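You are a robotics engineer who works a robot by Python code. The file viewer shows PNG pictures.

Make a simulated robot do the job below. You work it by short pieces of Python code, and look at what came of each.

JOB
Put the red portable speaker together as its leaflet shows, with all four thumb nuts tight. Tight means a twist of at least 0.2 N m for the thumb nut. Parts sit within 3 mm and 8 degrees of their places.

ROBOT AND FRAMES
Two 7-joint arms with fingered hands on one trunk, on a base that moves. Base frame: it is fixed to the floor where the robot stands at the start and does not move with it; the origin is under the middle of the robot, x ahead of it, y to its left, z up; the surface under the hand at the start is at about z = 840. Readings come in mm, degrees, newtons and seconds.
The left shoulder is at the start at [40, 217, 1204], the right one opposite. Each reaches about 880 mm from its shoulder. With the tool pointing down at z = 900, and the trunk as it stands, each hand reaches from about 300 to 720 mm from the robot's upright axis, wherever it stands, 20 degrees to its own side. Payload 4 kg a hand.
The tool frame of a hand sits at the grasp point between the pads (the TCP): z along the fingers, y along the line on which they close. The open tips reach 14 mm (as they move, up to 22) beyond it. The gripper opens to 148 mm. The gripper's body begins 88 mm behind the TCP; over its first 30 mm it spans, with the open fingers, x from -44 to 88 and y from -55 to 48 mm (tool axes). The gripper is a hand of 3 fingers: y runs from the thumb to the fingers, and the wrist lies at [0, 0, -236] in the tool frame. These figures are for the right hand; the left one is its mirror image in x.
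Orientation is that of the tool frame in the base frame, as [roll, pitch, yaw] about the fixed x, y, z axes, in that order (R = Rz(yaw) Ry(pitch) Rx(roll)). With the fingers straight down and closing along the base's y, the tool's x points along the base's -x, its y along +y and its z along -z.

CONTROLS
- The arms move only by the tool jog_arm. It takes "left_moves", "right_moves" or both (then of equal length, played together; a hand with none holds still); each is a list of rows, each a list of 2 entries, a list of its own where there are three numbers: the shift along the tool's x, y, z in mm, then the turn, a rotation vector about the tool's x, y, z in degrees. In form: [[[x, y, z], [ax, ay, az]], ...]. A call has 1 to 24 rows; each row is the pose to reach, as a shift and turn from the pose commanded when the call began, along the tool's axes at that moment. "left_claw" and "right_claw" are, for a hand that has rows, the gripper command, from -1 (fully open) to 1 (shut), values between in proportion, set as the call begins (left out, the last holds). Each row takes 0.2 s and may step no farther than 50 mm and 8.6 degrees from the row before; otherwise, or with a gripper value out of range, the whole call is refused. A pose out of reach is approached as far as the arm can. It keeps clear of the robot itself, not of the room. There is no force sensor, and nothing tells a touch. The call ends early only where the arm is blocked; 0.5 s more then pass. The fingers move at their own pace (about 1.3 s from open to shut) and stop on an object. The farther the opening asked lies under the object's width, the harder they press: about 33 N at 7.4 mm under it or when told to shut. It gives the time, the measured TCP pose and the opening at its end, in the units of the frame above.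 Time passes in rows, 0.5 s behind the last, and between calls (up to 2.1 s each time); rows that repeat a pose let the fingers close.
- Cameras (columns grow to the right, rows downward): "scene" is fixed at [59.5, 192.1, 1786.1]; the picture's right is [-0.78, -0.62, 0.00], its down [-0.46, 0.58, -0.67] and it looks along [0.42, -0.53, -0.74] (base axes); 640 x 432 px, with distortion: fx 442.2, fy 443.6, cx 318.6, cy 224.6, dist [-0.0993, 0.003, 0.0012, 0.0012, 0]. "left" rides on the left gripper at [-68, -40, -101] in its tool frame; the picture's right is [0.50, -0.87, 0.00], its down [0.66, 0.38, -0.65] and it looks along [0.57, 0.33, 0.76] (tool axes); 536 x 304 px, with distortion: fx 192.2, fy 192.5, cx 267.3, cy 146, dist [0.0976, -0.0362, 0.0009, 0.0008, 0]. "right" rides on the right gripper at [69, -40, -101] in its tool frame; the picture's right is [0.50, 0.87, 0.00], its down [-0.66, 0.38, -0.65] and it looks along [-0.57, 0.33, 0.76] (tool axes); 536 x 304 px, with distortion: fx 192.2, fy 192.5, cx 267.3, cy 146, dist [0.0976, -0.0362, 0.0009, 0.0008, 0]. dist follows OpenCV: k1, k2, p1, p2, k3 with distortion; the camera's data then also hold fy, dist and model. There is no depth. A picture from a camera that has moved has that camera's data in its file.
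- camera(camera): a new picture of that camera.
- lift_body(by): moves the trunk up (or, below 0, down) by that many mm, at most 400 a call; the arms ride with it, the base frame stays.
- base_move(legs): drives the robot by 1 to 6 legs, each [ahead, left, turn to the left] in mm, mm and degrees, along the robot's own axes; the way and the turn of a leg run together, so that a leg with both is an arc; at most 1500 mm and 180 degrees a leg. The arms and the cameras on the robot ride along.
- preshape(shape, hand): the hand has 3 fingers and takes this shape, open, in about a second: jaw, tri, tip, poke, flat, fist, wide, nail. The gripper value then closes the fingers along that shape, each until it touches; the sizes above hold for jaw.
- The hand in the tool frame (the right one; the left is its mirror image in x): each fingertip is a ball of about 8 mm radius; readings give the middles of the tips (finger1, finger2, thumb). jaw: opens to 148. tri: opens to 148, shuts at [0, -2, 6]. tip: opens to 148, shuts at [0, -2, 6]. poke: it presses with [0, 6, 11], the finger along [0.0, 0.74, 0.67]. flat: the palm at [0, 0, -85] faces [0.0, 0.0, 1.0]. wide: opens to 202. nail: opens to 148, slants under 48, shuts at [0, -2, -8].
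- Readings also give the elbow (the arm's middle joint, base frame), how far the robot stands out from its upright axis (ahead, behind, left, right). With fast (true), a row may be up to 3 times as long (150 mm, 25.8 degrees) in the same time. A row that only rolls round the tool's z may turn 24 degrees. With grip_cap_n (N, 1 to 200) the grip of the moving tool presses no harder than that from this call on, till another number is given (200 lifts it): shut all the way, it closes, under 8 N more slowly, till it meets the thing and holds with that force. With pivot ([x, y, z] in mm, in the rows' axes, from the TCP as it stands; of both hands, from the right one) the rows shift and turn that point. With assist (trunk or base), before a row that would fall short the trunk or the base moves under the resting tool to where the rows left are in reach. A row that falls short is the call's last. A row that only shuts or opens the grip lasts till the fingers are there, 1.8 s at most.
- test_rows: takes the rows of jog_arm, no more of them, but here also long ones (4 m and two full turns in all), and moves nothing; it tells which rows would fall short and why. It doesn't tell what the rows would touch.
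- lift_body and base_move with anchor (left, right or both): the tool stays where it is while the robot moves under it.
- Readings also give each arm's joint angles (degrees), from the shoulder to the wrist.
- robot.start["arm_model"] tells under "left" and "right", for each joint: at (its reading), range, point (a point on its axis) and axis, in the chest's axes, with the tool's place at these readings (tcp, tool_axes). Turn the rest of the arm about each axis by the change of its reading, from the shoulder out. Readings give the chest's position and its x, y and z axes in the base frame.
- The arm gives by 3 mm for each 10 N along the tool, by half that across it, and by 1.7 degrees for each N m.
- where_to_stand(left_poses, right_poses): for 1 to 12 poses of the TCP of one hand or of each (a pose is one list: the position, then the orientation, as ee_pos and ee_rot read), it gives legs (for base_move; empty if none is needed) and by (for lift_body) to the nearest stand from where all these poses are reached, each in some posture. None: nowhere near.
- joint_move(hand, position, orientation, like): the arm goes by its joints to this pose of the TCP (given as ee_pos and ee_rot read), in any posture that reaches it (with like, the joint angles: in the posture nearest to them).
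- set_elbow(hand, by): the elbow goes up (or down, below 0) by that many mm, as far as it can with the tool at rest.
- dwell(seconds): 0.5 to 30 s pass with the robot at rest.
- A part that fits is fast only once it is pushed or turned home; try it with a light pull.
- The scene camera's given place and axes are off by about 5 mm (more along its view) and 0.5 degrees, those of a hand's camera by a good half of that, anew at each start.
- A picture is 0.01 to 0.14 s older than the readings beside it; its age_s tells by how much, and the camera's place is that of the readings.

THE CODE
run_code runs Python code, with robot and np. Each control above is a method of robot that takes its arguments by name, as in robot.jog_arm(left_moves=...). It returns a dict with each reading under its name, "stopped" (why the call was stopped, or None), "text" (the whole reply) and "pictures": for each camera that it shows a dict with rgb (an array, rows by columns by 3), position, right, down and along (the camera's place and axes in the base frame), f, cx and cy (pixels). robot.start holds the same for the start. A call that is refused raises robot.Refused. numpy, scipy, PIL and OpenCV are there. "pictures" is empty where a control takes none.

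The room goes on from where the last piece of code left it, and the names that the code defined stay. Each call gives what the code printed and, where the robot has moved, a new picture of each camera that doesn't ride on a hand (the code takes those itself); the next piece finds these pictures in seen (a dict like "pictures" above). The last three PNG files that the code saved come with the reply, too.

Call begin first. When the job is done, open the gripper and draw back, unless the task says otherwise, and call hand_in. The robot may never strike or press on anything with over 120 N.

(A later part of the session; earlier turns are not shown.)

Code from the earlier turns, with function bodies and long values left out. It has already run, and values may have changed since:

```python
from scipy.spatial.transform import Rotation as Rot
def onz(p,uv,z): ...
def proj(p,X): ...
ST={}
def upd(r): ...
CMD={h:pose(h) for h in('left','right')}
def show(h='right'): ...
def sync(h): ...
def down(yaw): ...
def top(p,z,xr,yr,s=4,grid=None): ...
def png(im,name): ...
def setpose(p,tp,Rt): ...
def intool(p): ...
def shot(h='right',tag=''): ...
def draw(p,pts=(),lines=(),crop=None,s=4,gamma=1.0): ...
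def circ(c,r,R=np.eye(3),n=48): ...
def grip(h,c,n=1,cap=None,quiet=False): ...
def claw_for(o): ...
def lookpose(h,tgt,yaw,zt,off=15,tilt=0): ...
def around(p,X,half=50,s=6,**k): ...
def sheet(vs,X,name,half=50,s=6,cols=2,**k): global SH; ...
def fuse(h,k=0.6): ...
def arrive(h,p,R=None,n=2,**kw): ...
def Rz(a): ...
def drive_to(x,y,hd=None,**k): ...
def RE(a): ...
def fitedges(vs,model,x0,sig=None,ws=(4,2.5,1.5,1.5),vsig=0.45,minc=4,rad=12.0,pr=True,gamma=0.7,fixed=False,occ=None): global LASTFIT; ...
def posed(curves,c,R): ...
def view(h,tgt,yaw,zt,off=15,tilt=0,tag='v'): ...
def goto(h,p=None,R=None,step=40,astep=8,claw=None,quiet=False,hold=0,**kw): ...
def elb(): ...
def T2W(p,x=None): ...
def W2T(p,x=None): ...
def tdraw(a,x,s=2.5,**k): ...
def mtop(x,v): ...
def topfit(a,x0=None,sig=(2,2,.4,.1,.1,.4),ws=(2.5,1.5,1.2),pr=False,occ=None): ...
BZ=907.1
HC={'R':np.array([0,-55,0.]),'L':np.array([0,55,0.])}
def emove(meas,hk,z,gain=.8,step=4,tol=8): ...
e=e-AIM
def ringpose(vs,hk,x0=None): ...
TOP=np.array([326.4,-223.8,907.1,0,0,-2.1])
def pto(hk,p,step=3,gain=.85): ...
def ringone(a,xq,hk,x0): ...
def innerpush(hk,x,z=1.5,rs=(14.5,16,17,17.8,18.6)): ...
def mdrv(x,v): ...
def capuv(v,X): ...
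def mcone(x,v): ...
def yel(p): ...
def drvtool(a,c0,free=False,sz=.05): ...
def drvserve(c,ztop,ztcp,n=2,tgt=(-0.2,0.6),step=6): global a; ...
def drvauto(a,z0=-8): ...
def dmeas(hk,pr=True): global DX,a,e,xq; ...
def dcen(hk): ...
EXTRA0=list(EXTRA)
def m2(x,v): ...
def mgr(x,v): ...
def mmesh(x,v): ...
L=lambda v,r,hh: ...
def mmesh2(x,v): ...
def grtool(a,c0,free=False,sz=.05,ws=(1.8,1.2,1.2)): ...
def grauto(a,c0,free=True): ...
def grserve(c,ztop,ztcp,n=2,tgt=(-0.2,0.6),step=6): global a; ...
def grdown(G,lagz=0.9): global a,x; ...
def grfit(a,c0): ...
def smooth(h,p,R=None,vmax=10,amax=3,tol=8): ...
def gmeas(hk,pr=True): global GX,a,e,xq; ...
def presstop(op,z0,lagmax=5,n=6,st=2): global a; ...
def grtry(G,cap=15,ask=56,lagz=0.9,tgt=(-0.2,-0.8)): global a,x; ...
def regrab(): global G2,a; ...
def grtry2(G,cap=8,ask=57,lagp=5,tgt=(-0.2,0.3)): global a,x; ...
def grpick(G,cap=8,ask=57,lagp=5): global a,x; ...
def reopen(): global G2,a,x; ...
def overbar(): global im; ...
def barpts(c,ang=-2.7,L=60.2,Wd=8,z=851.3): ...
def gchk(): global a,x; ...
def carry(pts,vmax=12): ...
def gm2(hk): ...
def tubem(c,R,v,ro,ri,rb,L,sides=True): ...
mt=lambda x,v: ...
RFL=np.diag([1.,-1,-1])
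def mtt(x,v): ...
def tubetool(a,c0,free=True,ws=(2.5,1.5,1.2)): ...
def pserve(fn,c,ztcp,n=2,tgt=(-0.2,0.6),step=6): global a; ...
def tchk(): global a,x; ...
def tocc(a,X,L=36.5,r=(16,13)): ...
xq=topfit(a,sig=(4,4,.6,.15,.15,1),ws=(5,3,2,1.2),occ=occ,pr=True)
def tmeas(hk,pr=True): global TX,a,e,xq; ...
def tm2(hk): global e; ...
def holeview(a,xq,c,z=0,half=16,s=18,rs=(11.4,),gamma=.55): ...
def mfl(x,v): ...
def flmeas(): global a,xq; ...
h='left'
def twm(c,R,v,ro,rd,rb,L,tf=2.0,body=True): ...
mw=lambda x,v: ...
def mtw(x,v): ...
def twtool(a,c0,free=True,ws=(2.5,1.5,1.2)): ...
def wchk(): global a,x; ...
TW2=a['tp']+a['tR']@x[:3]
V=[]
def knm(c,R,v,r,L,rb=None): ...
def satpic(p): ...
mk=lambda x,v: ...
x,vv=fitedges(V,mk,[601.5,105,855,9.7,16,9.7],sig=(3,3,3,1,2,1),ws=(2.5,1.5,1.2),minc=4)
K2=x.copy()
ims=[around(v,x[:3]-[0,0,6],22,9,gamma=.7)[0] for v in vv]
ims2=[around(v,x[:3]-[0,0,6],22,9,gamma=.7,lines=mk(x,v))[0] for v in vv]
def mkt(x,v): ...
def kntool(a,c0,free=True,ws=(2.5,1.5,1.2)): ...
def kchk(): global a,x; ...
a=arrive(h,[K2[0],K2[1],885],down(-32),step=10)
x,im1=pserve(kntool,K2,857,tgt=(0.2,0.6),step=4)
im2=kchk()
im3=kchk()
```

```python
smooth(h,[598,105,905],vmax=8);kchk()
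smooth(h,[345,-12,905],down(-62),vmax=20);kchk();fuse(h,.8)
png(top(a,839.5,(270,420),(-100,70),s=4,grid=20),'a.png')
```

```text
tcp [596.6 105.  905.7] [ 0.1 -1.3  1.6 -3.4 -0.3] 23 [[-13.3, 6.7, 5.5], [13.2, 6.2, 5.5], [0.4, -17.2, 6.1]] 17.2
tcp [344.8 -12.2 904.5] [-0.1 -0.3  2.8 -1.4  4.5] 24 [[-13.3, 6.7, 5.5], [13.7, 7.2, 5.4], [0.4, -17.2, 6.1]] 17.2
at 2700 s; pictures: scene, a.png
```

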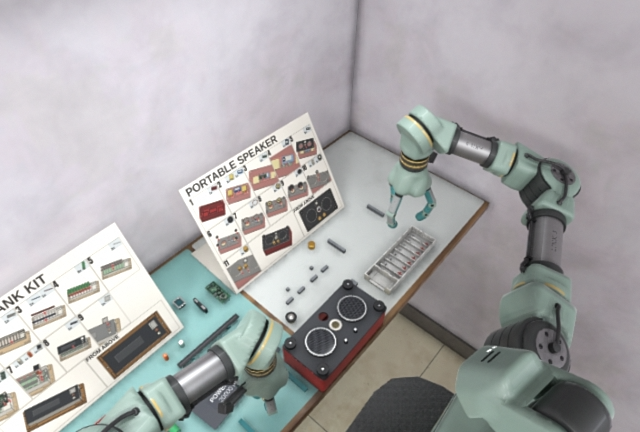

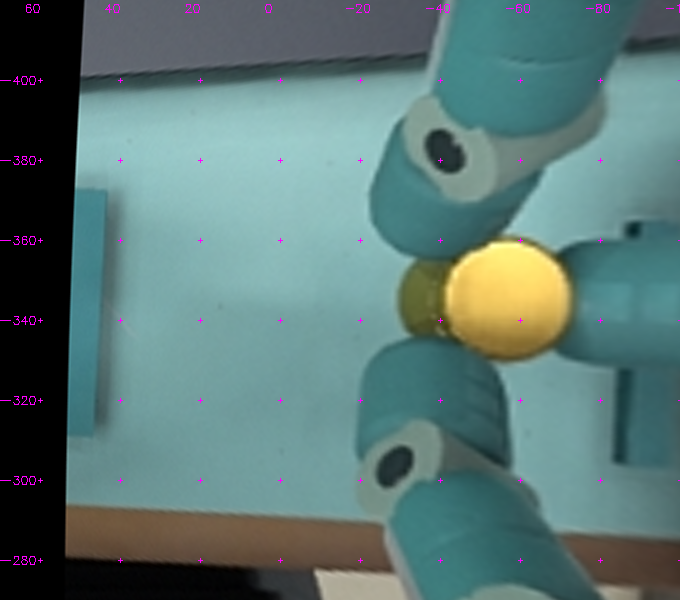

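```python
smooth(h,[345,-12,862],vmax=8);kchk()
for i in range(6):
    goto(h,CMD[h][0]+[0,0,-1.5],quiet=True,tol=20);im1=kchk();print((a['tp']-CMD[h][0]).round(1))
    if (a['tp']-CMD[h][0])[2]>1.2 or a['tp'][2]<855.6: break
grip(h,claw_for(23),n=2,cap=5);grip(h,claw_for(36),n=2,cap=5)
a=shot(h);x,im2,m=kntool(a,[0,0,1.5,0,0]);print(x,m);K2=a['tp']+a['tR']@x[:3];print(K2)
smooth(h,[345,-12,960],vmax=20);goto(h,[300,420,1040],down(-62),quiet=True)
h='right'
drive_to(-85,-110);show('right');show('left');print(elb())
png(np.hstack([im1,im2]),'a.png')
```

```text
tcp [344.  -12.  862.1] [-0.1 -0.1  2.  -0.7  4.8] 23 [[-14.3, 6.9, 4.8], [13.4, 7.2, 6.1], [-0.2, -16.2, 4.6]] 18.1
tcp [344.4 -11.7 860.4] [-0.2 -0.5  2.9 -1.8  7. ] 23 [[-14.2, 7.3, 5.9], [13.7, 7.1, 4.4], [-0.4, -16.5, 5.6]] 16.8
[-0.6  0.3 -0.1]
tcp [344.2 -12.2 858.3] [ 0.1 -0.5  3.3 -3.4  6. ] 23 [[-14.2, 7.3, 5.9], [13.7, 7.1, 4.4], [-0.4, -16.5, 5.6]] 16.9
[-0.8 -0.2 -0.7]
tcp [344.9 -11.9 857.7] [ 0.3 -0.5  3.5 -3.6  5. ] 23 [[-14.2, 7.3, 5.9], [13.7, 7.1, 4.4], [-0.4, -16.5, 5.6]] 16.9
[-0.1  0.1  0.2]
tcp [344.9 -11.6 856.6] [ 0.5 -0.4  3.6 -3.2  4.5] 23 [[-14.2, 7.3, 5.9], [13.7, 7.1, 4.4], [-0.4, -16.5, 5.6]] 16.9
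[-0.1  0.4  0.6]
tcp [344.  -11.4 854.9] [ 0.3 -0.2  2.3 -0.3  2.3] 24 [[-14.2, 7.3, 5.9], [13.7, 7.1, 4.4], [0.7, -16.3, 5.6]] 16.8
[-1.   0.6  0.4]
left jaw claw 0.689 open 23.2 [[-15.6, 9.0, 4.6], [14.9, 7.6, 4.6], [-0.1, -19.1, 5.3]]
left jaw claw 0.514 open 34.8 [[-19.7, 10.8, 4.9], [20.5, 11.1, 5.4], [-0.4, -25.2, 4.7]]
[ 0.8 -0.   1.2  0.4 -1.4] 42
[345.  -13.5 853.2]
base [-79.8, -106.5, 0.3] stands [466.0, 276.0, 642.0, 633.0] None []
t=2716.6 right pos [ 317.9 -587.8 1035.5] rot [ 179.8   -0.1 -121.8] open 59.6 q [ 113.   79.  -99.  102. -129.  129.   10.] elb [  54. -675. 1207.] stopped None
t=2716.6 left pos [ 273.9  330.7 1035.2] rot [179.9  -0.2 -62.1] open 36.6 q [ 124.   81. -109.  117. -122.  126.   20.] elb [  33.  467. 1212.] stopped None
204
at 2717 s; pictures: scene, a.png
```

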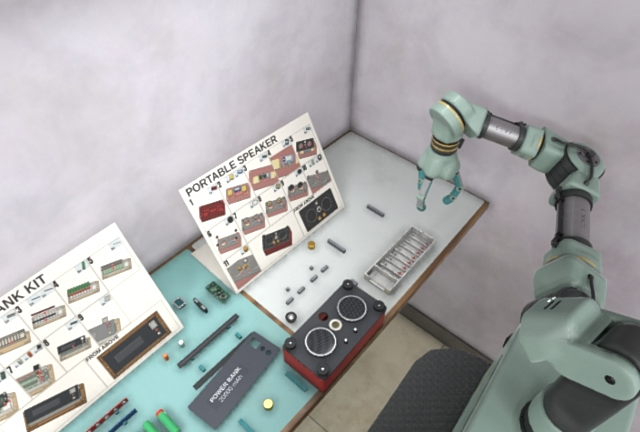

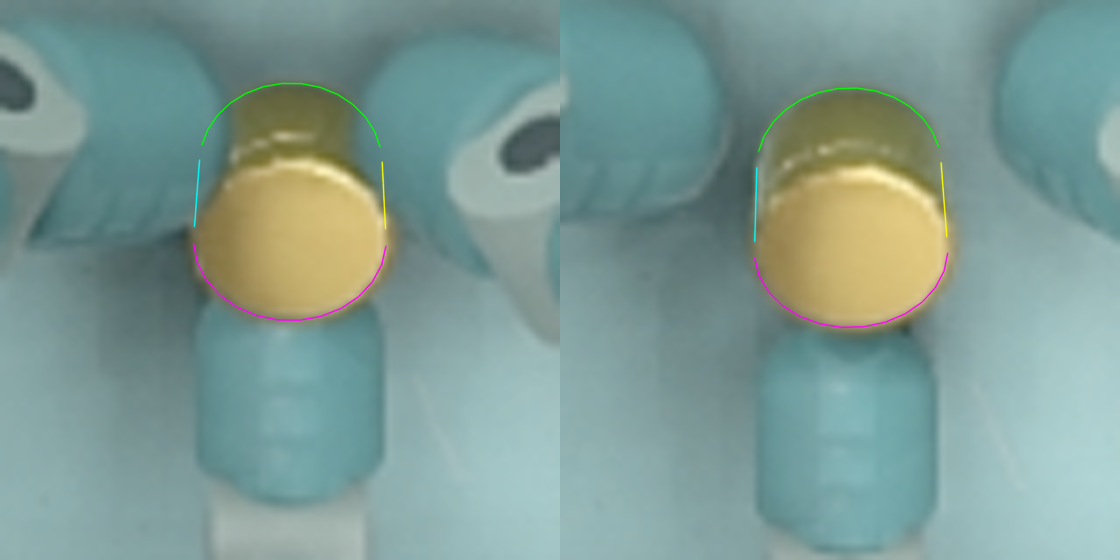

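```python
goto(h,[400,-350,1000],down(-92),quiet=True)
grip(h,claw_for(38),n=2,cap=4)
goto(h,[443,-201,965],down(-92),quiet=True)
a=arrive(h,[443,-201,900],down(-92),step=15)
TW2[2]=854.0
c0=(TW2-a['tp'])@a['tR'];x,im,m=twtool(a,c0,False,ws=(4,2.5,1.5));TW2=a['tp']+a['tR']@x[:3];print(TW2,m)
x,im1=pserve(twtool,TW2,875,n=1);x,im1=pserve(twtool,TW2,858,step=4)
for i in range(6):
    goto(h,CMD[h][0]+[0,0,-1.3],quiet=True,tol=20);im2=wchk();print((a['tp']-CMD[h][0]).round(1))
    if (a['tp']-CMD[h][0])[2]>1.8: break
png(np.hstack([im1,im2]),'a.png')
```

```text
right jaw claw 0.486 open 38.9 [[23.4, 13.8, 6.0], [-23.7, 14.3, 6.3], [-0.8, -27.1, 5.5]]
arrive right [ 442.3 -201.8  900.8] err [-0.7 -0.8  0.8] [-0.1  0.   0. ] q [  87.   25.  -92.   92. -126.  105.   36.]
[ 442.1 -201.1  854. ] 56
part in tool [-0.6  1.  22.1] n 56 tcp [ 443.4 -201.6  876.1] lag [ 0.1 -1.1 -0.7] tips [[23.4, 13.8, 6.0], [-23.7, 14.3, 6.3], [-0.8, -27.1, 5.5]]
part in tool [-1.2  0.4  4.9] n 55 tcp [ 442.7 -200.9  858.9] lag [ 1.3 -0.9  0.8] tips [[23.4, 13.8, 6.0], [-23.7, 14.3, 6.3], [-0.8, -27.1, 5.5]]
tcp [ 442.8 -201.2  855.8] [ 0.1 -0.1  1.5  0.9 -0.2] 55 [[23.4, 13.8, 6.0], [-23.7, 14.3, 6.3], [-0.8, -27.1, 5.5]] 38.9
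[ 1.3 -1.2 -1. ]
tcp [ 442.3 -201.9  856.5] [-0.1 -0.7  0.8  0.8 -0.4] 56 [[23.4, 13.8, 6.0], [-23.7, 14.3, 6.3], [-0.8, -27.1, 5.5]] 38.9
[ 0.9 -1.9  1.1]
tcp [ 441.2 -201.5  855.6] [ 0.  -1.  -0.1  0.5 -0.5] 56 [[23.4, 13.8, 6.0], [-23.3, 14.4, 6.5], [-0.8, -27.1, 5.5]] 38.9
[-0.2 -1.6  1.5]
tcp [ 441.1 -201.5  855.6] [ 0.  -1.  -0.1  0.7 -0.3] 55 [[23.4, 13.8, 6.0], [-23.3, 14.4, 6.5], [-0.8, -27.1, 5.5]] 38.6
[-0.4 -1.6  2.7]
at 2730 s; pictures: scene, a.png
```

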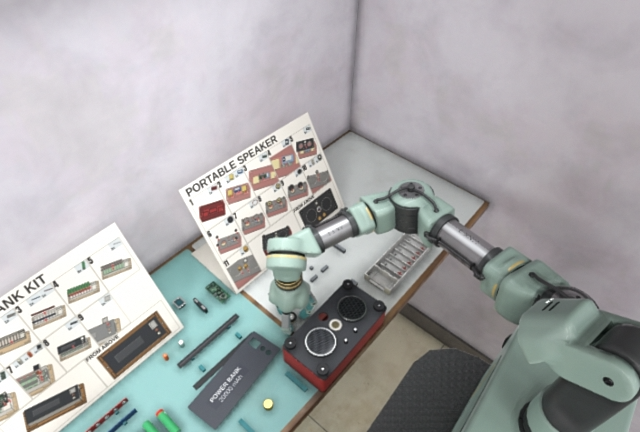

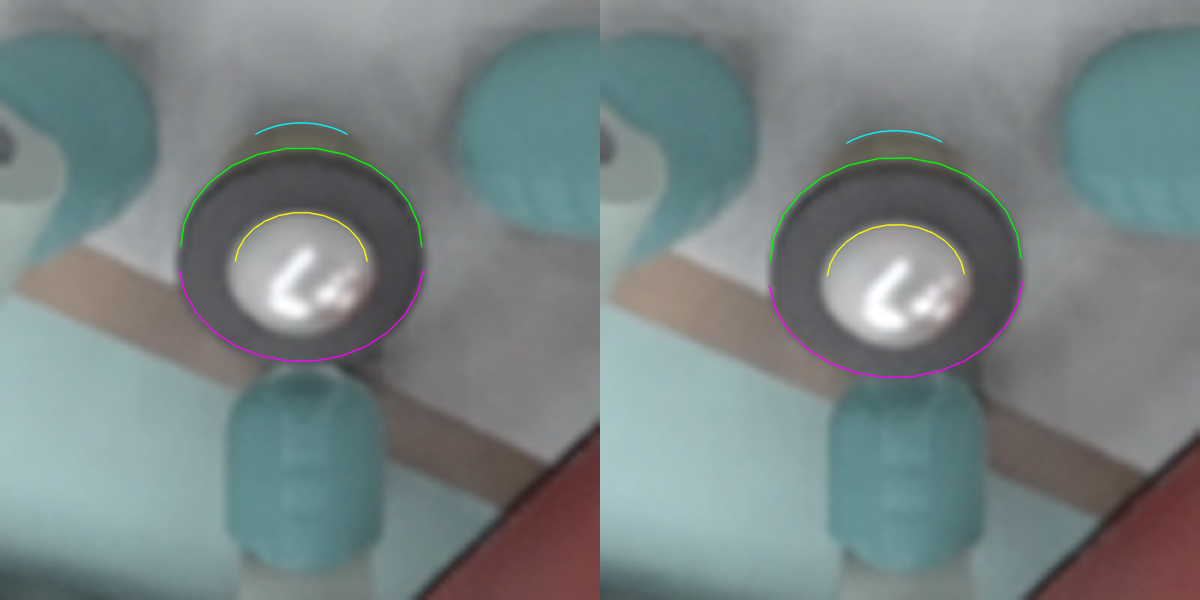

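```python
goto(h,CMD[h][0]+[0,0,5.5],step=2,quiet=True,tol=20)
for i in range(5):
    a=shot(h);x,im1,m=twtool(a,[0,0,3.8,0,0]);print(x.round(2),m)
    d=np.r_[x[:2]-[-.2,.4],x[2]-3.8]
    if np.abs(d[:2]).max()<0.8 and abs(d[2])<0.35: break
    goto(h,CMD[h][0]+a['tR']@d*.7,quiet=True)
grip(h,claw_for(32),n=1,cap=4);a=shot(h);x,im1,m=twtool(a,x);print(x.round(2),m)
grip(h,claw_for(22),n=3,cap=4);im2=wchk()
for i in range(3):
    goto(h,CMD[h][0]+[0,0,1.5],quiet=True);im3=wchk()
png(np.hstack([im1,im2,im3]),'a.png')
```

```text
[-0.3 -1.4  2.9  1.2  0. ] 55
[-0.3 -0.5  3.4  0.5  0.1] 56
[-0.3  1.3  3.5  0.4  0.1] 55
[ 0.1  0.6  3.2  0.3 -0.1] 56
[ 0.7 -0.5  3.8  0.8  0.1] 56
right jaw claw 0.568 open 31.3 [[20.3, 12.4, 6.7], [-19.5, 11.1, 6.0], [0.0, -23.8, 6.4]]
[ 0.3  0.6  3.9  0.6 -0.1] 56
right jaw claw 0.703 open 27.6 [[18.4, 9.8, 5.0], [-17.0, 10.0, 5.5], [0.4, -19.9, 5.1]]
tcp [ 443.9 -201.4  859.3] [ 1.1  0.4  3.7  1.1 -0.5] 49 [[18.4, 9.8, 5.0], [-17.0, 10.0, 5.5], [0.4, -19.9, 5.1]] 27.6
tcp [ 444.2 -201.3  860.5] [ 1.2  0.4  3.7  0.8 -0.4] 49 [[18.4, 9.8, 5.0], [-17.0, 10.0, 5.5], [0.4, -19.9, 5.1]] 27.6
tcp [ 443.7 -201.6  862.6] [ 1.5  0.2  3.2  1.5 -0.3] 48 [[18.4, 9.8, 5.0], [-17.0, 10.0, 5.5], [0.4, -19.9, 5.1]] 27.6
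tcp [ 444.1 -202.6  864.2] [1.5 0.2 3.2 0.8 0.3] 47 [[18.4, 9.8, 5.0], [-17.0, 10.0, 5.5], [0.4, -19.9, 5.1]] 27.6
at 2737 s; pictures: scene, a.png
```

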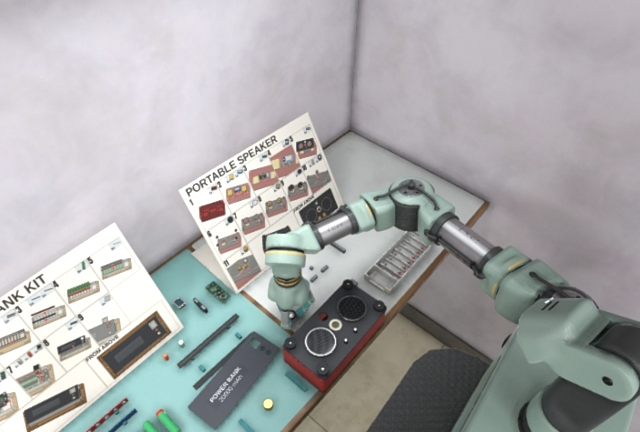

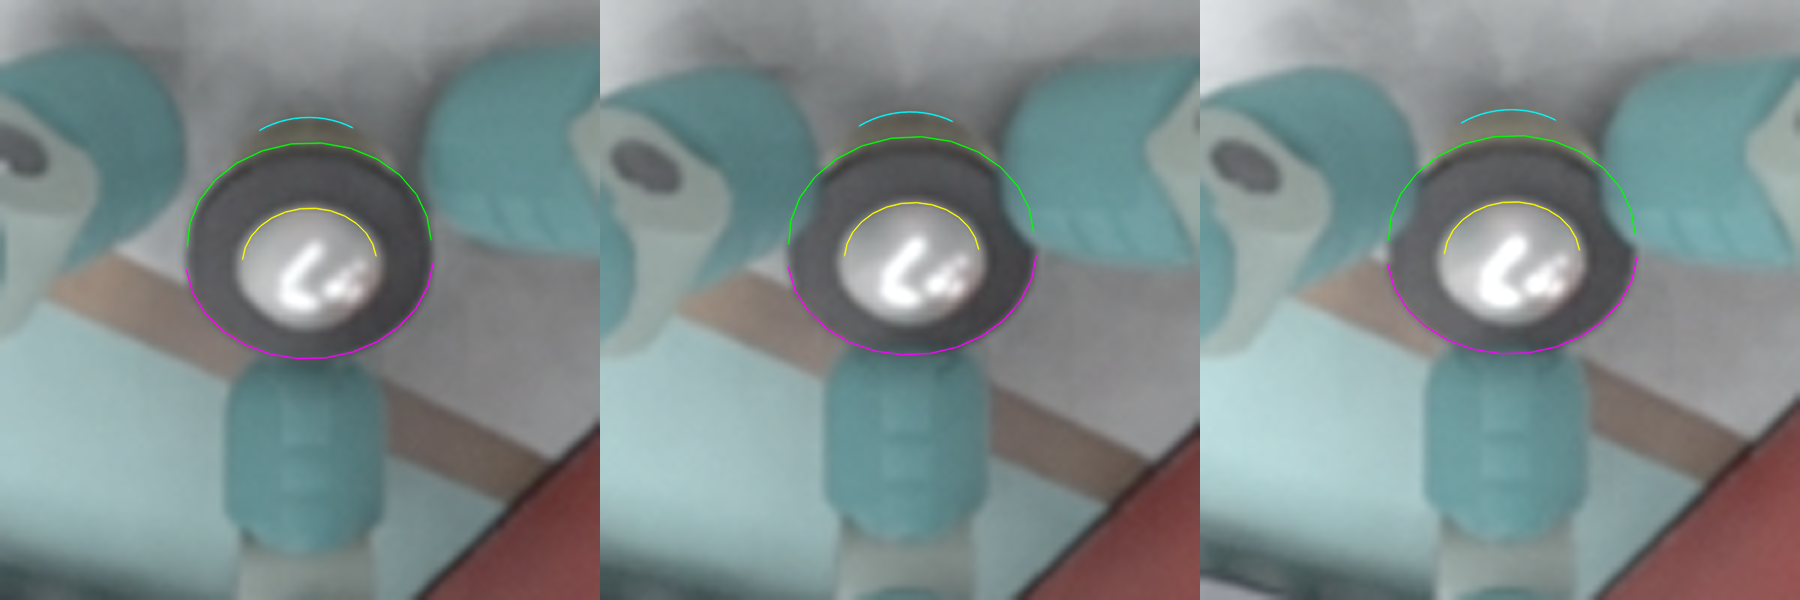

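```python
x_ref=x.copy();good=True
W=T2W(HC['T'],TOP)
for p,vm in (([444,-202,872],3),([444,-206,885],4),([444,-210,938],7),([W[0],W[1],938],9)):
    smooth(h,p,down(-92),vmax=vm,amax=2);im=wchk()
    if abs(x[2]-x_ref[2])>2 or np.hypot(x[3],x[4])>6: print('SLIP');good=False;break
if good:
    WX=x.copy();fuse(h,.8)
    EXTRA=EXTRA0+[circ([0,55.,9.0],30.88,n=36),circ([0,-55.,9.0],30.88,n=36),circ([3.2,-0.4,3.0],8.68,n=16)];HOLES=[(38,0,11.4)]
    def wmeas(hk,pr=True):
        global a,xq,e,WX
        a=shot(h,'twt');WX,im,m=twtool(a,WX,ws=(2,1.2,1.2))
        occ,cw,Rd=tocc(a,WX,L=14.5)
        xq=topfit(a,sig=(2,2,.6,.15,.15,.5),occ=occ)
        e=W2T(cw+Rd[:,2]*14.6,xq)-HC[hk];ev=e[2];e[2]=a['tp'][2]-BZ-WX[2]-14.9
        n=-Rd[:,2]@Rz(TOP[5])
        if pr: print('bottom - hole',np.array2string(e,precision=2),'zvis %.1f'%ev,'lean',np.degrees(n[:2]).round(1),'| in tool',WX.round(1),m,'lag',(a['tp']-CMD[h][0]).round(1),'box d',(xq-TOP)[[0,1,2,5]].round(1),'n',LASTFIT['n'],a['opening'])
        return draw(a,lines=[circ(T2W(HC[hk],xq),11.4)],crop=(228,75,308,165),s=7,gamma=.6)
    im=wmeas('T');png(tdraw(a,xq,s=2),'b.png')
png(im,'a.png')
```

```text
tcp [ 444.  -203.4  871.8] [ 1.2  0.3  3.6  1.1 -0.8] 49 [[18.4, 9.8, 5.0], [-17.0, 10.0, 5.5], [0.4, -19.9, 5.1]] 27.6
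tcp [ 444.3 -207.3  884.8] [ 0.9  0.5  4.1  0.5 -0.5] 49 [[18.4, 9.8, 5.0], [-17.0, 10.0, 5.5], [0.4, -19.9, 5.1]] 27.6
tcp [ 445.2 -211.4  937.6] [ 1.1  0.4  3.7  1.5 -0.8] 47 [[18.4, 9.8, 5.0], [-17.0, 10.0, 5.5], [0.4, -19.9, 5.1]] 27.6
tcp [ 364.1 -227.   937.6] [1.4 0.1 3.1 2.9 0.3] 46 [[16.4, 11.4, 5.1], [-17.1, 10.3, 5.9], [0.4, -19.9, 5.1]] 26.2
bottom - hole [ 0.48 -3.23 12.73] zvis 12.7 lean [-2.1  0.5] | in tool [1.6 0.  2.8 2.2 0.4] 47 lag [-0.  -0.4 -0.1] box d [-0.1  0.   0.2 -0.4] n 140 26.2
at 2746 s; pictures: scene, b.png, a.png
```

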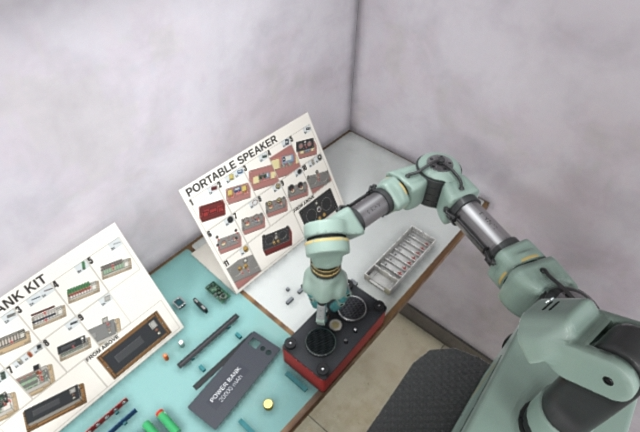

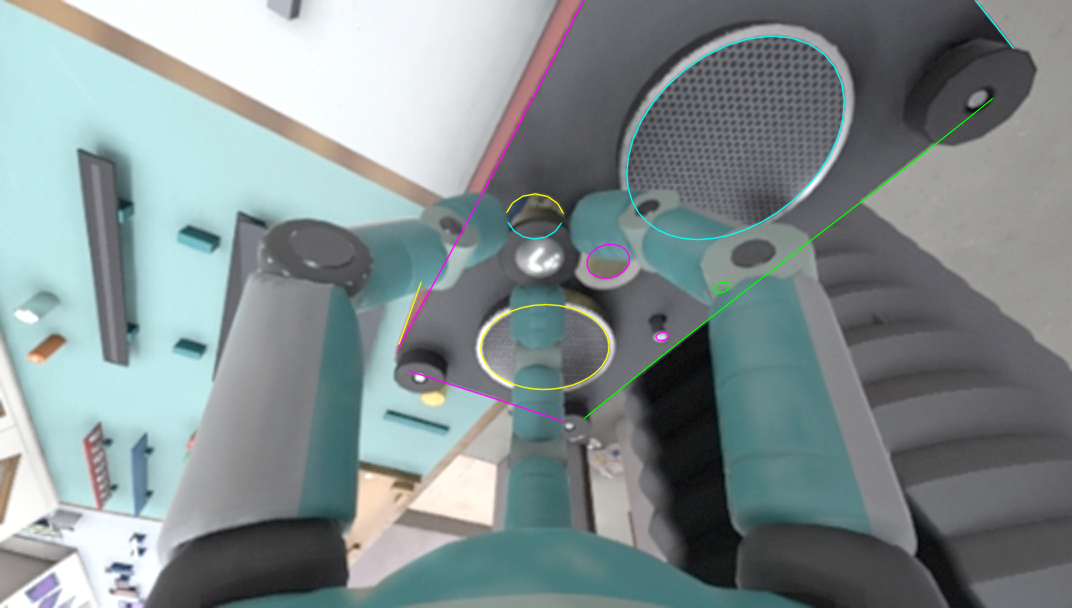

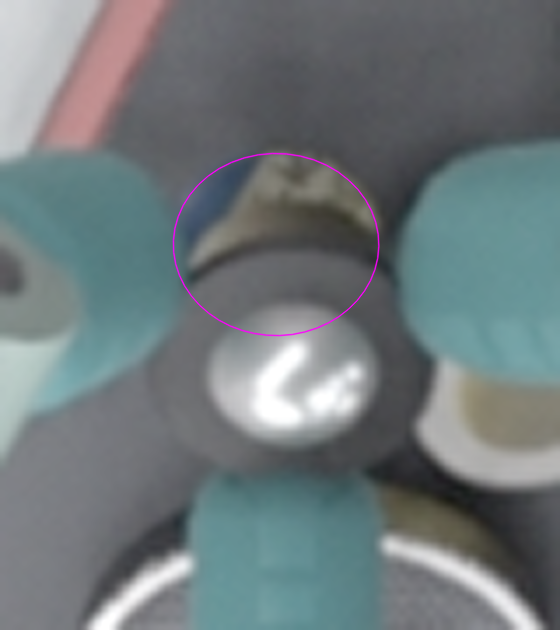

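```python
emove(wmeas,'T',7);emove(wmeas,'T',4);im=emove(wmeas,'T',2.2,gain=.7)
for i in range(2):
    if np.abs(e[:2]).max()<0.45: break
    im=emove(wmeas,'T',1.8,gain=.7)
png(im,'a.png');png(holeview(a,xq,HC['T']),'b.png')
```

```text
bottom - hole [-0.43 -0.69  7.57] zvis 7.2 lean [-0.5 -2.7] | in tool [ 1.9 -0.2  2.5  0.5 -2.7] 47 lag [0.8 0.1 0.2] box d [ 1.2  1.   0.5 -0.4] n 138 27.5
bottom - hole [-0.15  0.13  4.02] zvis 2.9 lean [ 0.7 -2.6] | in tool [ 2.  -0.1  2.6 -0.6 -2.7] 43 lag [ 0.7 -0.8  0.3] box d [ 0.6 -0.3  1.2 -0.4] n 132 27.6
bottom - hole [0.01 0.38 1.32] zvis 1.1 lean [-0.3 -1.2] | in tool [ 1.5  0.1  3.1  0.4 -1.3] 42 lag [ 0.3 -0.4 -0.1] box d [ 0.2 -0.1  0.3 -0.4] n 134 27.2
at 2748 s; pictures: scene, a.png, b.png
```

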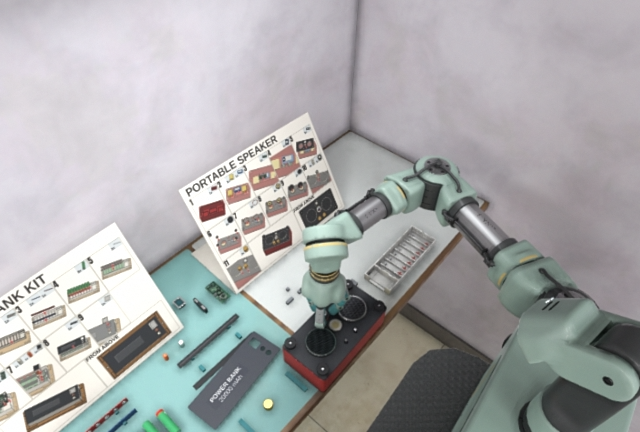

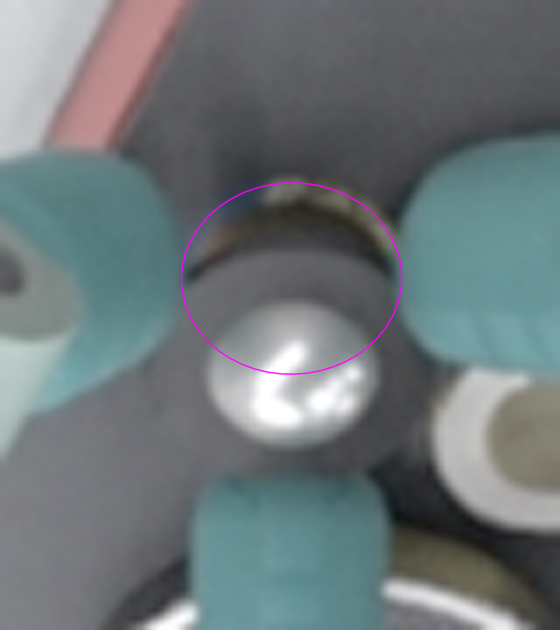

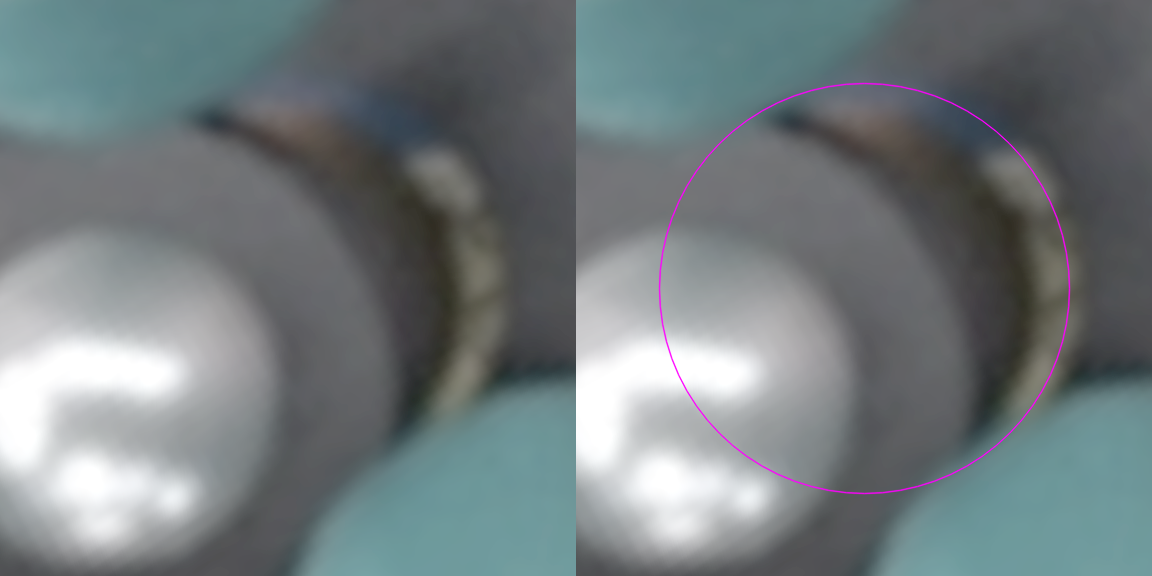

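```python
z0=WX[2]
for z in (-0.5,-2,-3):
    e[1]+=0.4
    im=emove(wmeas,'T',z,gain=.5,tol=20)
    if WX[2]<z0-1.8 or (a['tp']-CMD[h][0])[2]>1.3: print('resist');break
print(a['tp'][2]-BZ)
png(im,'a.png')
```

```text
bottom - hole [ 0.28 -0.32 -1.63] zvis -1.8 lean [-1.3 -1.4] | in tool [ 1.3  0.1  3.3  1.4 -1.5] 43 lag [ 0.2 -1.1 -1. ] box d [ 0.1 -0.2  0.2 -0.3] n 137 27.2
bottom - hole [ 0.53 -0.24 -1.79] zvis -1.9 lean [-1.6 -1.9] | in tool [ 1.3  0.1  3.4  1.7 -2. ] 43 lag [ 0.4 -1.1 -0.8] box d [ 0.  -0.2  0.1 -0.3] n 139 27.2
bottom - hole [-0.12 -0.35 -2.1 ] zvis -2.2 lean [-0.6 -1.4] | in tool [ 1.1  0.1  3.6  0.7 -1.5] 40 lag [ 0.3 -1.2  0.3] box d [ 0.  -0.2  0.1 -0.4] n 135 26.9
16.37157783747125
at 2749 s; pictures: scene, a.png
```

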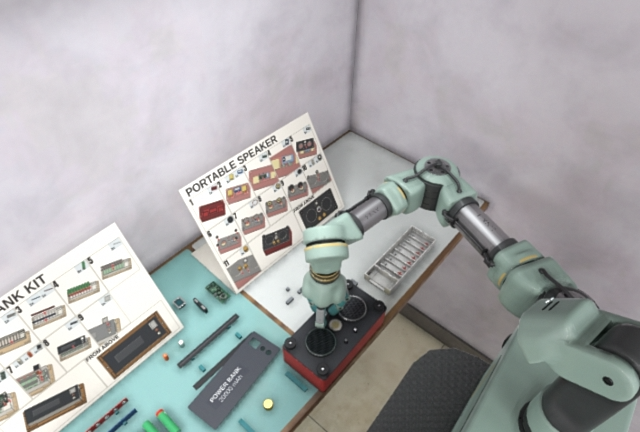

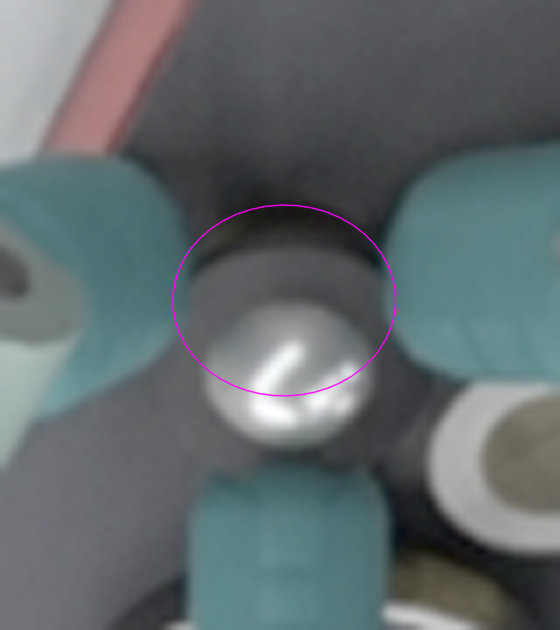

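```python
grip(h,claw_for(33),n=3,cap=4)
a=shot(h);im1=draw(a,crop=(228,75,308,165),s=7,gamma=.6)
goto(h,CMD[h][0]+[0,0,12],step=4,quiet=True,tol=20)
HOLES=[]
def mtwb(x,v): return twm(x[:3],Rot.from_rotvec(np.radians([x[3],x[4],0])).as_matrix(),v,13.84,7.51,10.5,14.2,2.8,body=False)
def twmeas():
    global a,xq
    a=shot(h);xq=topfit(a,sig=(2,2,.6,.15,.15,.5));Rb=RE(xq[3:6]);v=setpose(a,(a['tp']-xq[:3])@Rb,Rb.T@a['tR'])
    x,_=fitedges([v],mtwb,[38,0,3,0,0],sig=(2,2,3,4,4),ws=(2.5,1.5,1.2),rad=9,minc=2);return draw(v,lines=mtwb(x,v),crop=(228,55,308,145),s=7,gamma=.5)
im2=twmeas()
png(np.hstack([im1,im2]),'a.png')
```

```text
right jaw claw 0.554 open 31.2 [[21.0, 12.6, 5.8], [-20.7, 12.0, 6.2], [0.5, -23.6, 6.0]]
fit [38.46 -1.17  3.67  0.62 -0.14] sd [0.25 0.4  0.86 1.32 1.32] n 40 med px 0.19
at 2752 s; pictures: scene, a.png
```

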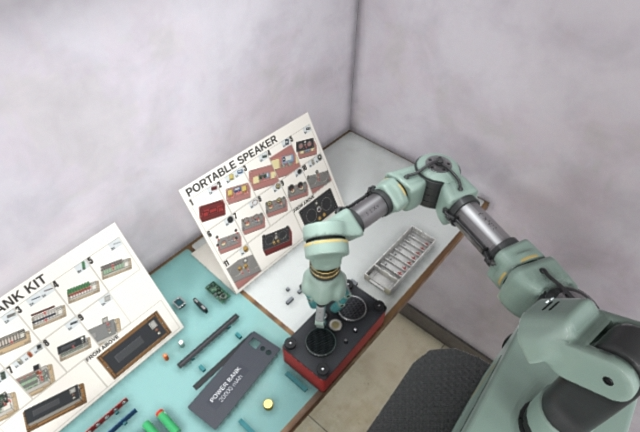

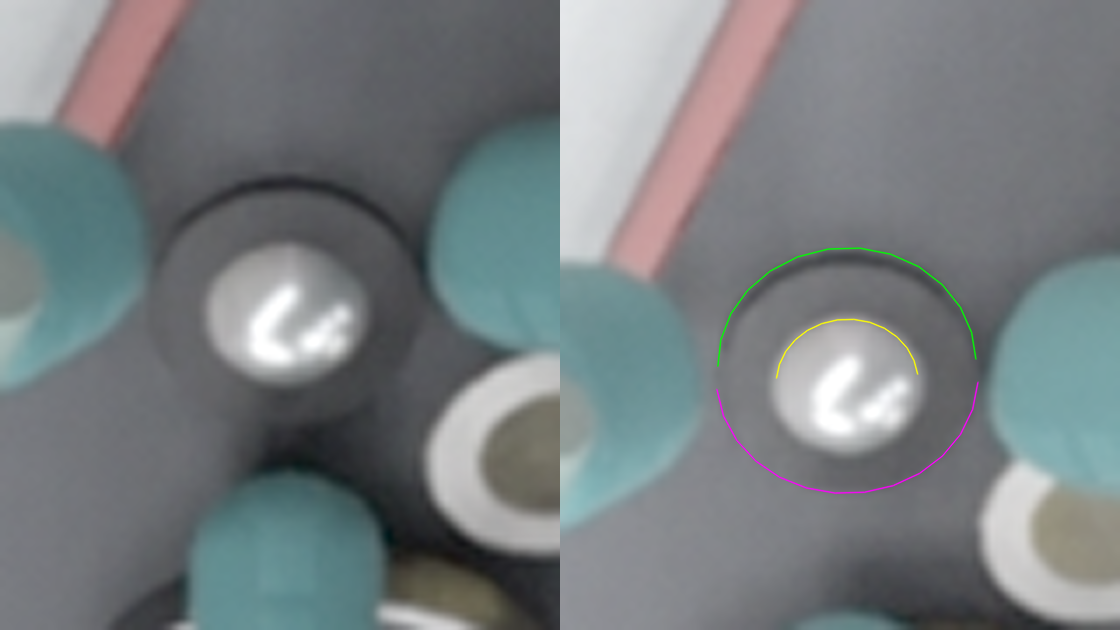

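```python
a=shot(h);W=T2W([38.3,-0.6,0],xq);goto(h,CMD[h][0]+np.r_[W[:2]-a['tp'][:2],0]+np.r_[(a['tR']@np.array([0.2,-0.6,0]))[:2],0],quiet=True)
presstop(11,22,lagmax=3.0,n=6,st=1.5)
grip(h,claw_for(60),n=2,cap=8);twmeas()
SHF={'L':np.array([-39.8,17,10.3]),'R':np.array([-39.8,-17,10.3])}
C1=T2W([-39.8,0,0],TOP)
V=[]
goto(h,np.r_[CMD[h][0][:2],955],quiet=True)
for yw,off in ((-32,0),(-92,0),(-152,0),(28,0)):
    p,R=lookpose(h,C1,yw,950,off);goto(h,p,R,quiet=True)
    V.append(view(h,C1,yw,940,off,tag='shafts'))
    goto(h,CMD[h][0]+[0,0,10],quiet=True)
sheet(V,T2W([-39.8,0,5],TOP),'a.png',half=40,s=7,gamma=.6)
```

```text
tcp [ 367.  -227.4   20.8] lag [ 1.7 -1.1  0.3] [5.4 6.  6.1]
tcp [ 365.9 -226.6   19. ] lag [ 0.6 -0.3  0. ] [5.4 6.  6.1]
tcp [ 365.1 -226.2   17.1] lag [-0.2 -0.  -0.4] [5.4 6.  6.1]
tcp [ 366.4 -226.4   17.8] lag [ 1.  -0.2  1.8] [5.2 6.5 6.1]
tcp [ 366.7 -226.5   17.9] lag [ 1.4 -0.2  3.4] [5.2 5.8 6.1]
right jaw claw 0.189 open 61.0 [[33.5, 19.7, 4.9], [-32.3, 19.1, 5.8], [0.3, -38.7, 5.6]]
fit [38.87 -1.42  4.94 -1.06 -0.52] sd [0.24 0.39 0.77 1.1  1.14] n 41 med px 0.16
1732 [ 363. -226. 1042.] [  96.   35.  -96.  130. -120.  103.    5.]
1733 [ 324. -289. 1042.] [  89.   35.  -88.  130. -126.  112.   60.]
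1734 [ 248. -287. 1040.] [  82.   34.  -79.  130. -135.  124.  114.]
   >> ['right hand out of reach, approached as far as the arm can: row 12 (row 12: joint 5, 7 at its end (1 is at the shoulder); short by 1.0 mm and 7.0 degrees)']
!! STOP/SHORT None err [ 1.8 -1.   0.2] [ 0.1 -0.3 77.5]
t=2773.3 right pos [ 288.4 -223.3  950.2] rot [179.7  -0.1 121.2] open 61.3 q [  68.   29.  -59.  130. -163.  158.  174.] elb [ 273. -472. 1063.] stopped None
Traceback (most recent call last):
  File "code441", line 9, in <module>
    p,R=lookpose(h,C1,yw,950,off);goto(h,p,R,quiet=True)
                                  ~~~~^^^^^^^^^^^^^^^^^^
  File "code107", line 11, in goto
    return play(h,ps+[ps[-1]]*hold,claw,quiet,**kw)
  File "code14", line 16, in play
    raise RuntimeError('move fell short')
RuntimeError: move fell short
at 2773 s; pictures: scene
```

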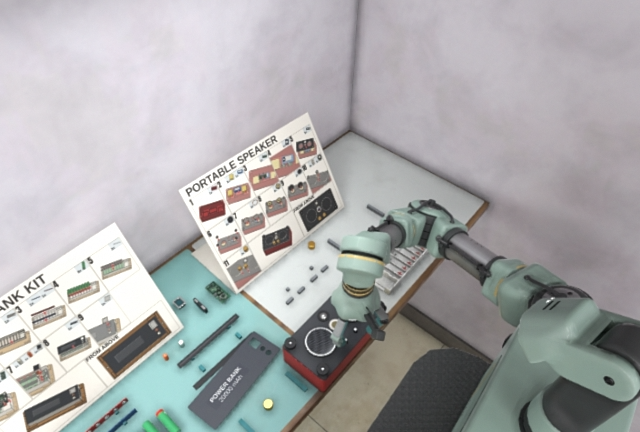

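```python
goto(h,[290,-223,970],quiet=True)
for yw in (-200,-150,-90,-30):
    goto(h,[295,-223,970],down(yw),quiet=True);print(np.array(ST['right_joint angles']).round(0),ST['right_elbow'])
if ST['right_elbow'][2]<1150:
    upd(robot.set_elbow(hand='right',by=float(1180-ST['right_elbow'][2])));sync(h);show(h)
p,R=lookpose(h,C1,28,950,0);goto(h,p,R,quiet=True)
V.append(view(h,C1,28,940,0,tag='shafts'))
sheet(V,T2W([-39.8,0,5],TOP),'a.png',half=40,s=7,gamma=.6)
```

```text
[  77.   31.  -67.  128. -144.  142.  149.] [279.2, -487.1, 1110.7]
[  84.   33.  -74.  128. -133.  129.  108.] [281.1, -495.9, 1143.7]
[  91.   35.  -84.  128. -124.  117.   54.] [281.4, -504.8, 1182.7]
[  98.   35.  -92.  128. -118.  107.   -1.] [276.1, -503.7, 1210.9]
1735 [ 326. -157. 1039.] [ 100.   34. -101.  130. -117.   97.  -52.]
at 2784 s; pictures: scene, a.png
```

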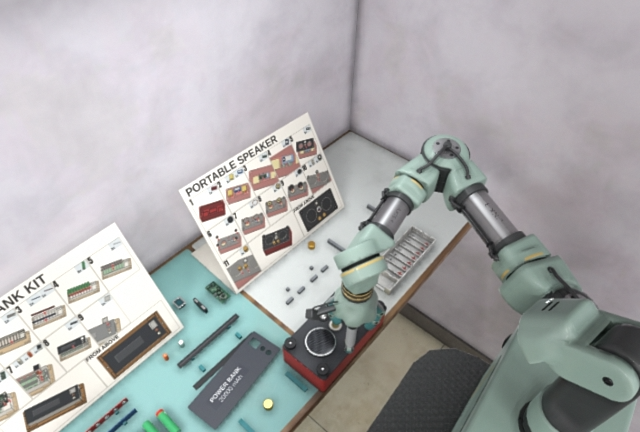

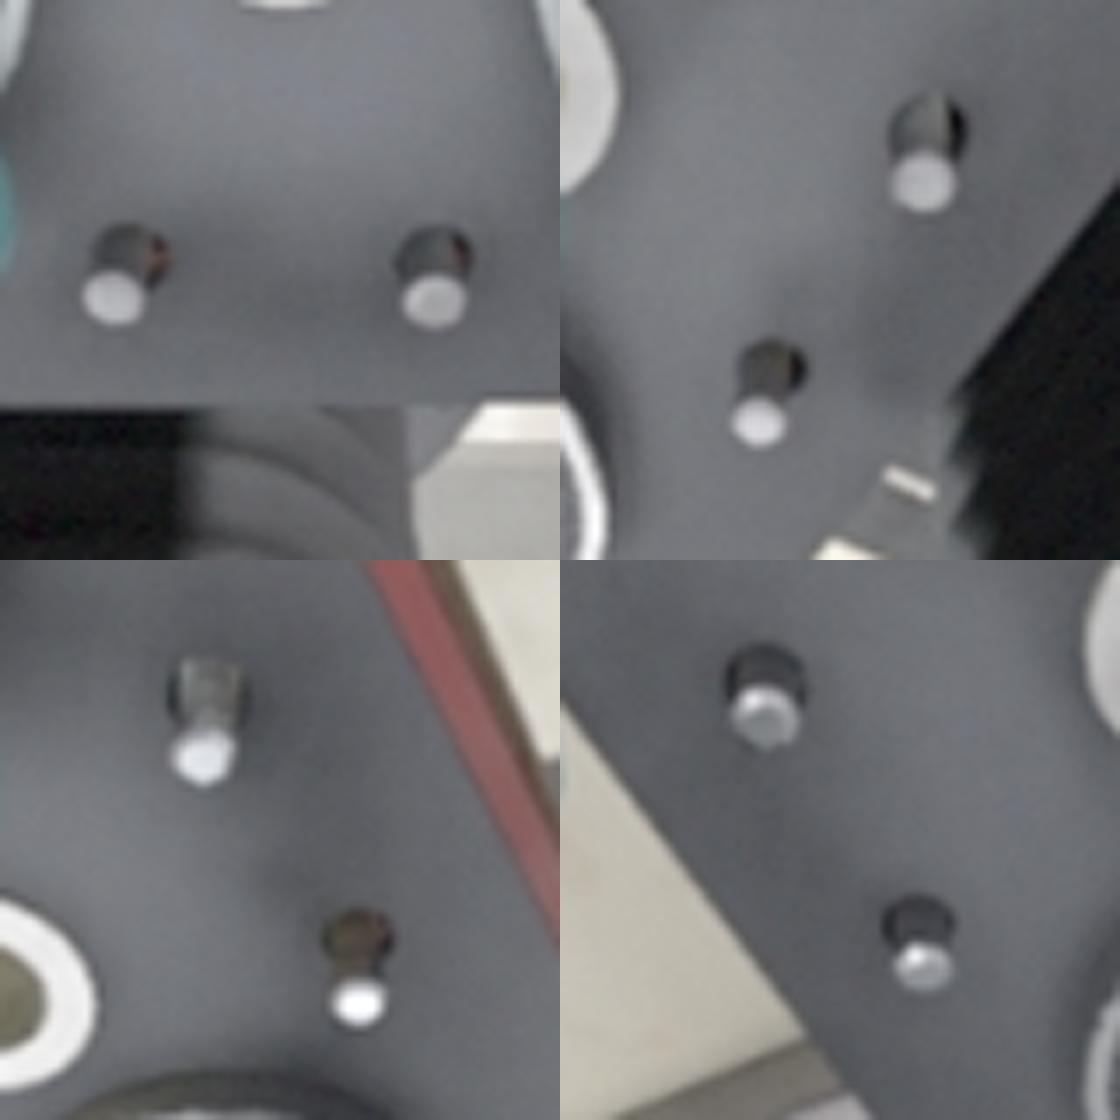

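```python
HOLES=[];EXTRA=[]
def mall(x,v):
    Rv=lambda a_,b_:Rot.from_rotvec(np.radians([a_,b_,0])).as_matrix()
    C=[circ(x[6:9],x[12],n=16),circ(x[9:12],x[12],n=16),circ(x[13:16],30.88,Rv(*x[16:18])),circ(x[18:21],30.88,Rv(*x[21:23])),circ(x[23:26],8.68,n=20)]
    vb=setpose(v,(v['tp']-x[:3])@RE(x[3:6]),RE(x[3:6]).T@v['tR'])
    C+=twm(x[26:29],np.eye(3),vb,13.84,7.51,10.5,14.2,2.8,body=False)[1:]+tubem(x[23:26],np.eye(3),vb,14,8.68,10.6,36.5,sides=False)[1:]
    return mtop(x[:6],v)+posed(C,x[:3],RE(x[3:6]))
x0=[*TOP,*SHF['L'],*SHF['R'],2.9,0,55,9,0,0,0,-55,9,0,0,3,0,3,38,0,3]
x,vv=fitedges(V,mall,x0,sig=(2,2,.5,.1,.1,.4,*[1]*6,.3,.4,.4,2,2,2,.4,.4,2,2,2,1,1,2,1,1,2),ws=(2.5,1.5,1.2),pr=False,minc=3)
np.set_printoptions(precision=2)
print('box',x[:6]-TOP);print('shafts',x[6:13]);print('grilles',x[13:18],x[18:23]);print('port',x[23:26],'tweeter',x[26:29],LASTFIT['n'],LASTFIT['med']);XALL=x.copy()
png(np.vstack([np.hstack([draw(v,lines=mall(x,v)[-9:],s=1.5,gamma=.6) for v in vv[i:i+2]]) for i in (0,2)]),'a.png')
```

```text
box [ 0.62  0.17 -0.11 -0.02 -0.04 -0.12]
shafts [-38.95  17.99  10.51 -39.37 -16.12  10.03   2.93]
grilles [ 0.09 55.13  9.64 -0.98  0.54] [  0.15 -54.99   9.86   0.67   0.17]
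port [2.99 0.02 3.64] tweeter [38.1   0.11  3.26] 739 0.12612988823567342
at 2784 s; pictures: a.png
```

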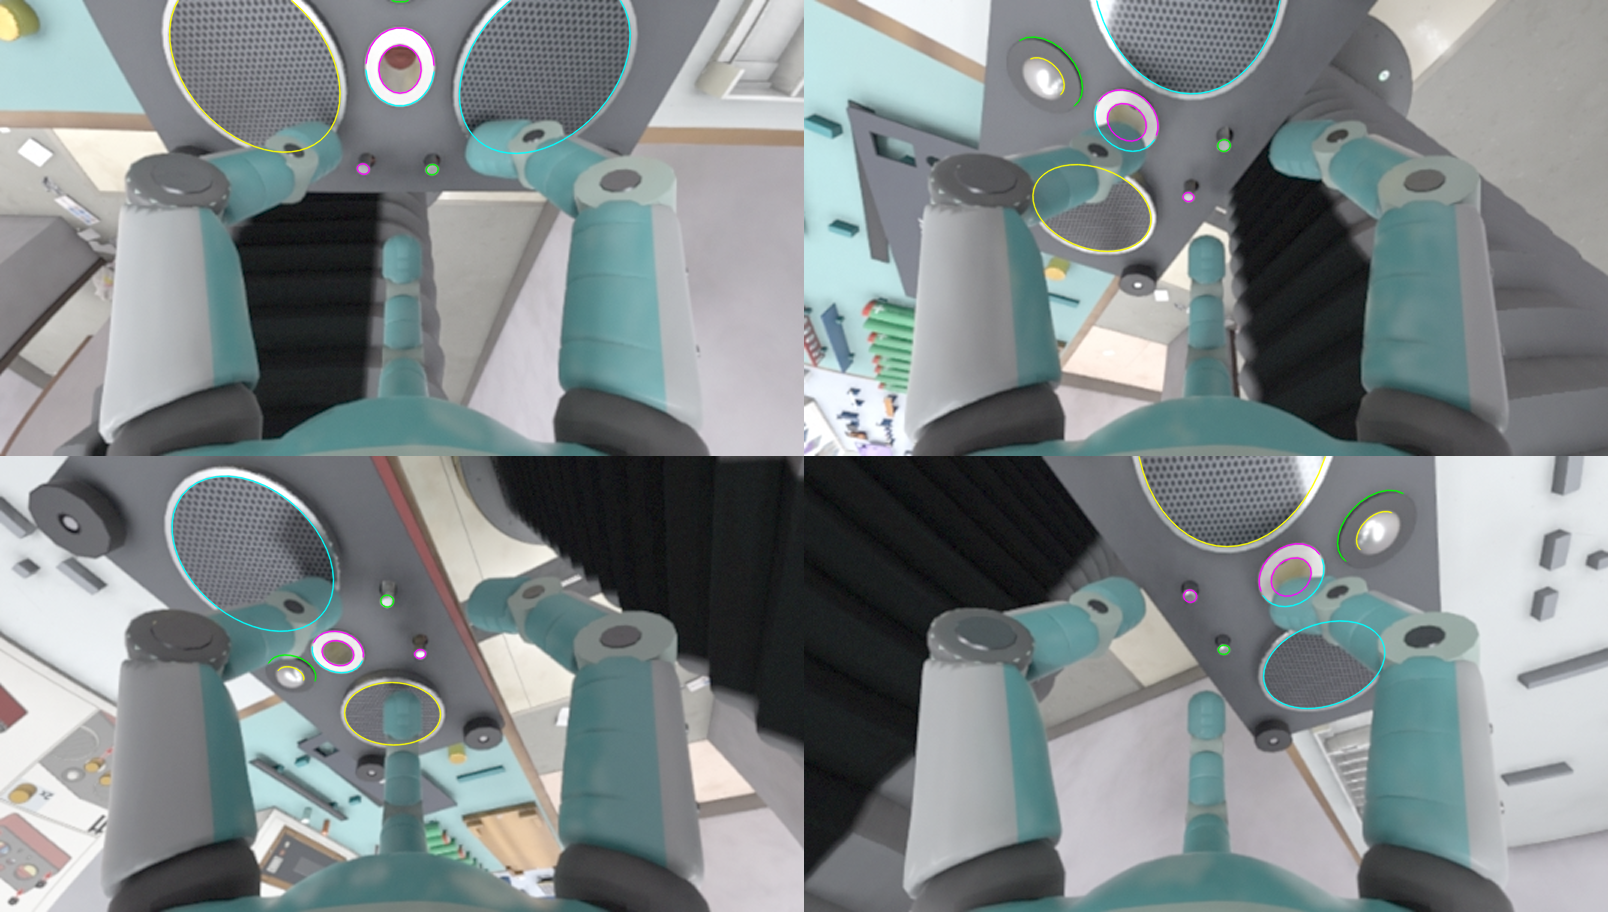

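```python
np.set_printoptions(precision=1)
SHF={'L':np.array([-39.05,17.92,10.3]),'R':np.array([-39.45,-16.19,10.3])}
HC['KL']=SHF['L'].copy();HC['KR']=SHF['R'].copy()
goto(h,[300,-224,985],down(-40),quiet=True);goto(h,[420,-330,985],down(-100),quiet=True)
grip(h,claw_for(36),n=2,cap=5)
goto(h,[510,-405,920],down(-154),quiet=True,hold=2);V=[shot(h,'k1')]
a=arrive(h,[539,-412,890],down(-154),step=15);V.append(a)
def amber(v,X):
    c=proj(v,np.array(X,float));im=np.asarray(v['rgb']).astype(float);y0,x0=int(c[1])-22,int(c[0])-22;sub=im[y0:y0+44,x0:x0+44]
    m=((sub[...,0]-sub[...,2])>0.3*sub[...,0])&(sub[...,0]>60);ys,xs=np.nonzero(m);return np.array([xs.mean()+x0,ys.mean()+y0])
K1=np.ravel(onz(a,amber(a,[541,-412,848]),847.5));K1[2]=854.4;print(K1)
x,im,m=kntool(a,(K1-a['tp'])@a['tR'],False,ws=(3,2,1.2));K1=a['tp']+a['tR']@x[:3];print(K1,m)
png(draw(a,s=2,gamma=.8),'a.png');png(np.hstack([im,draw(a,crop=(228,75,308,155),s=7,gamma=.7)]),'b.png')
```

```text
right jaw claw 0.514 open 35.8 [[22.6, 13.1, 6.4], [-21.9, 13.0, 5.8], [-0.2, -26.4, 6.1]]
arrive right [ 538.6 -411.9  890.2] err [-0.4  0.1  0.2] [ 0.2 -0.   0.1] q [  84.   36.  -87.   62. -128.  106.   57.]
[ 546.  -407.3  854.4]
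[ 545.7 -407.   854.4] 41
at 2795 s; pictures: scene, a.png, b.png
```

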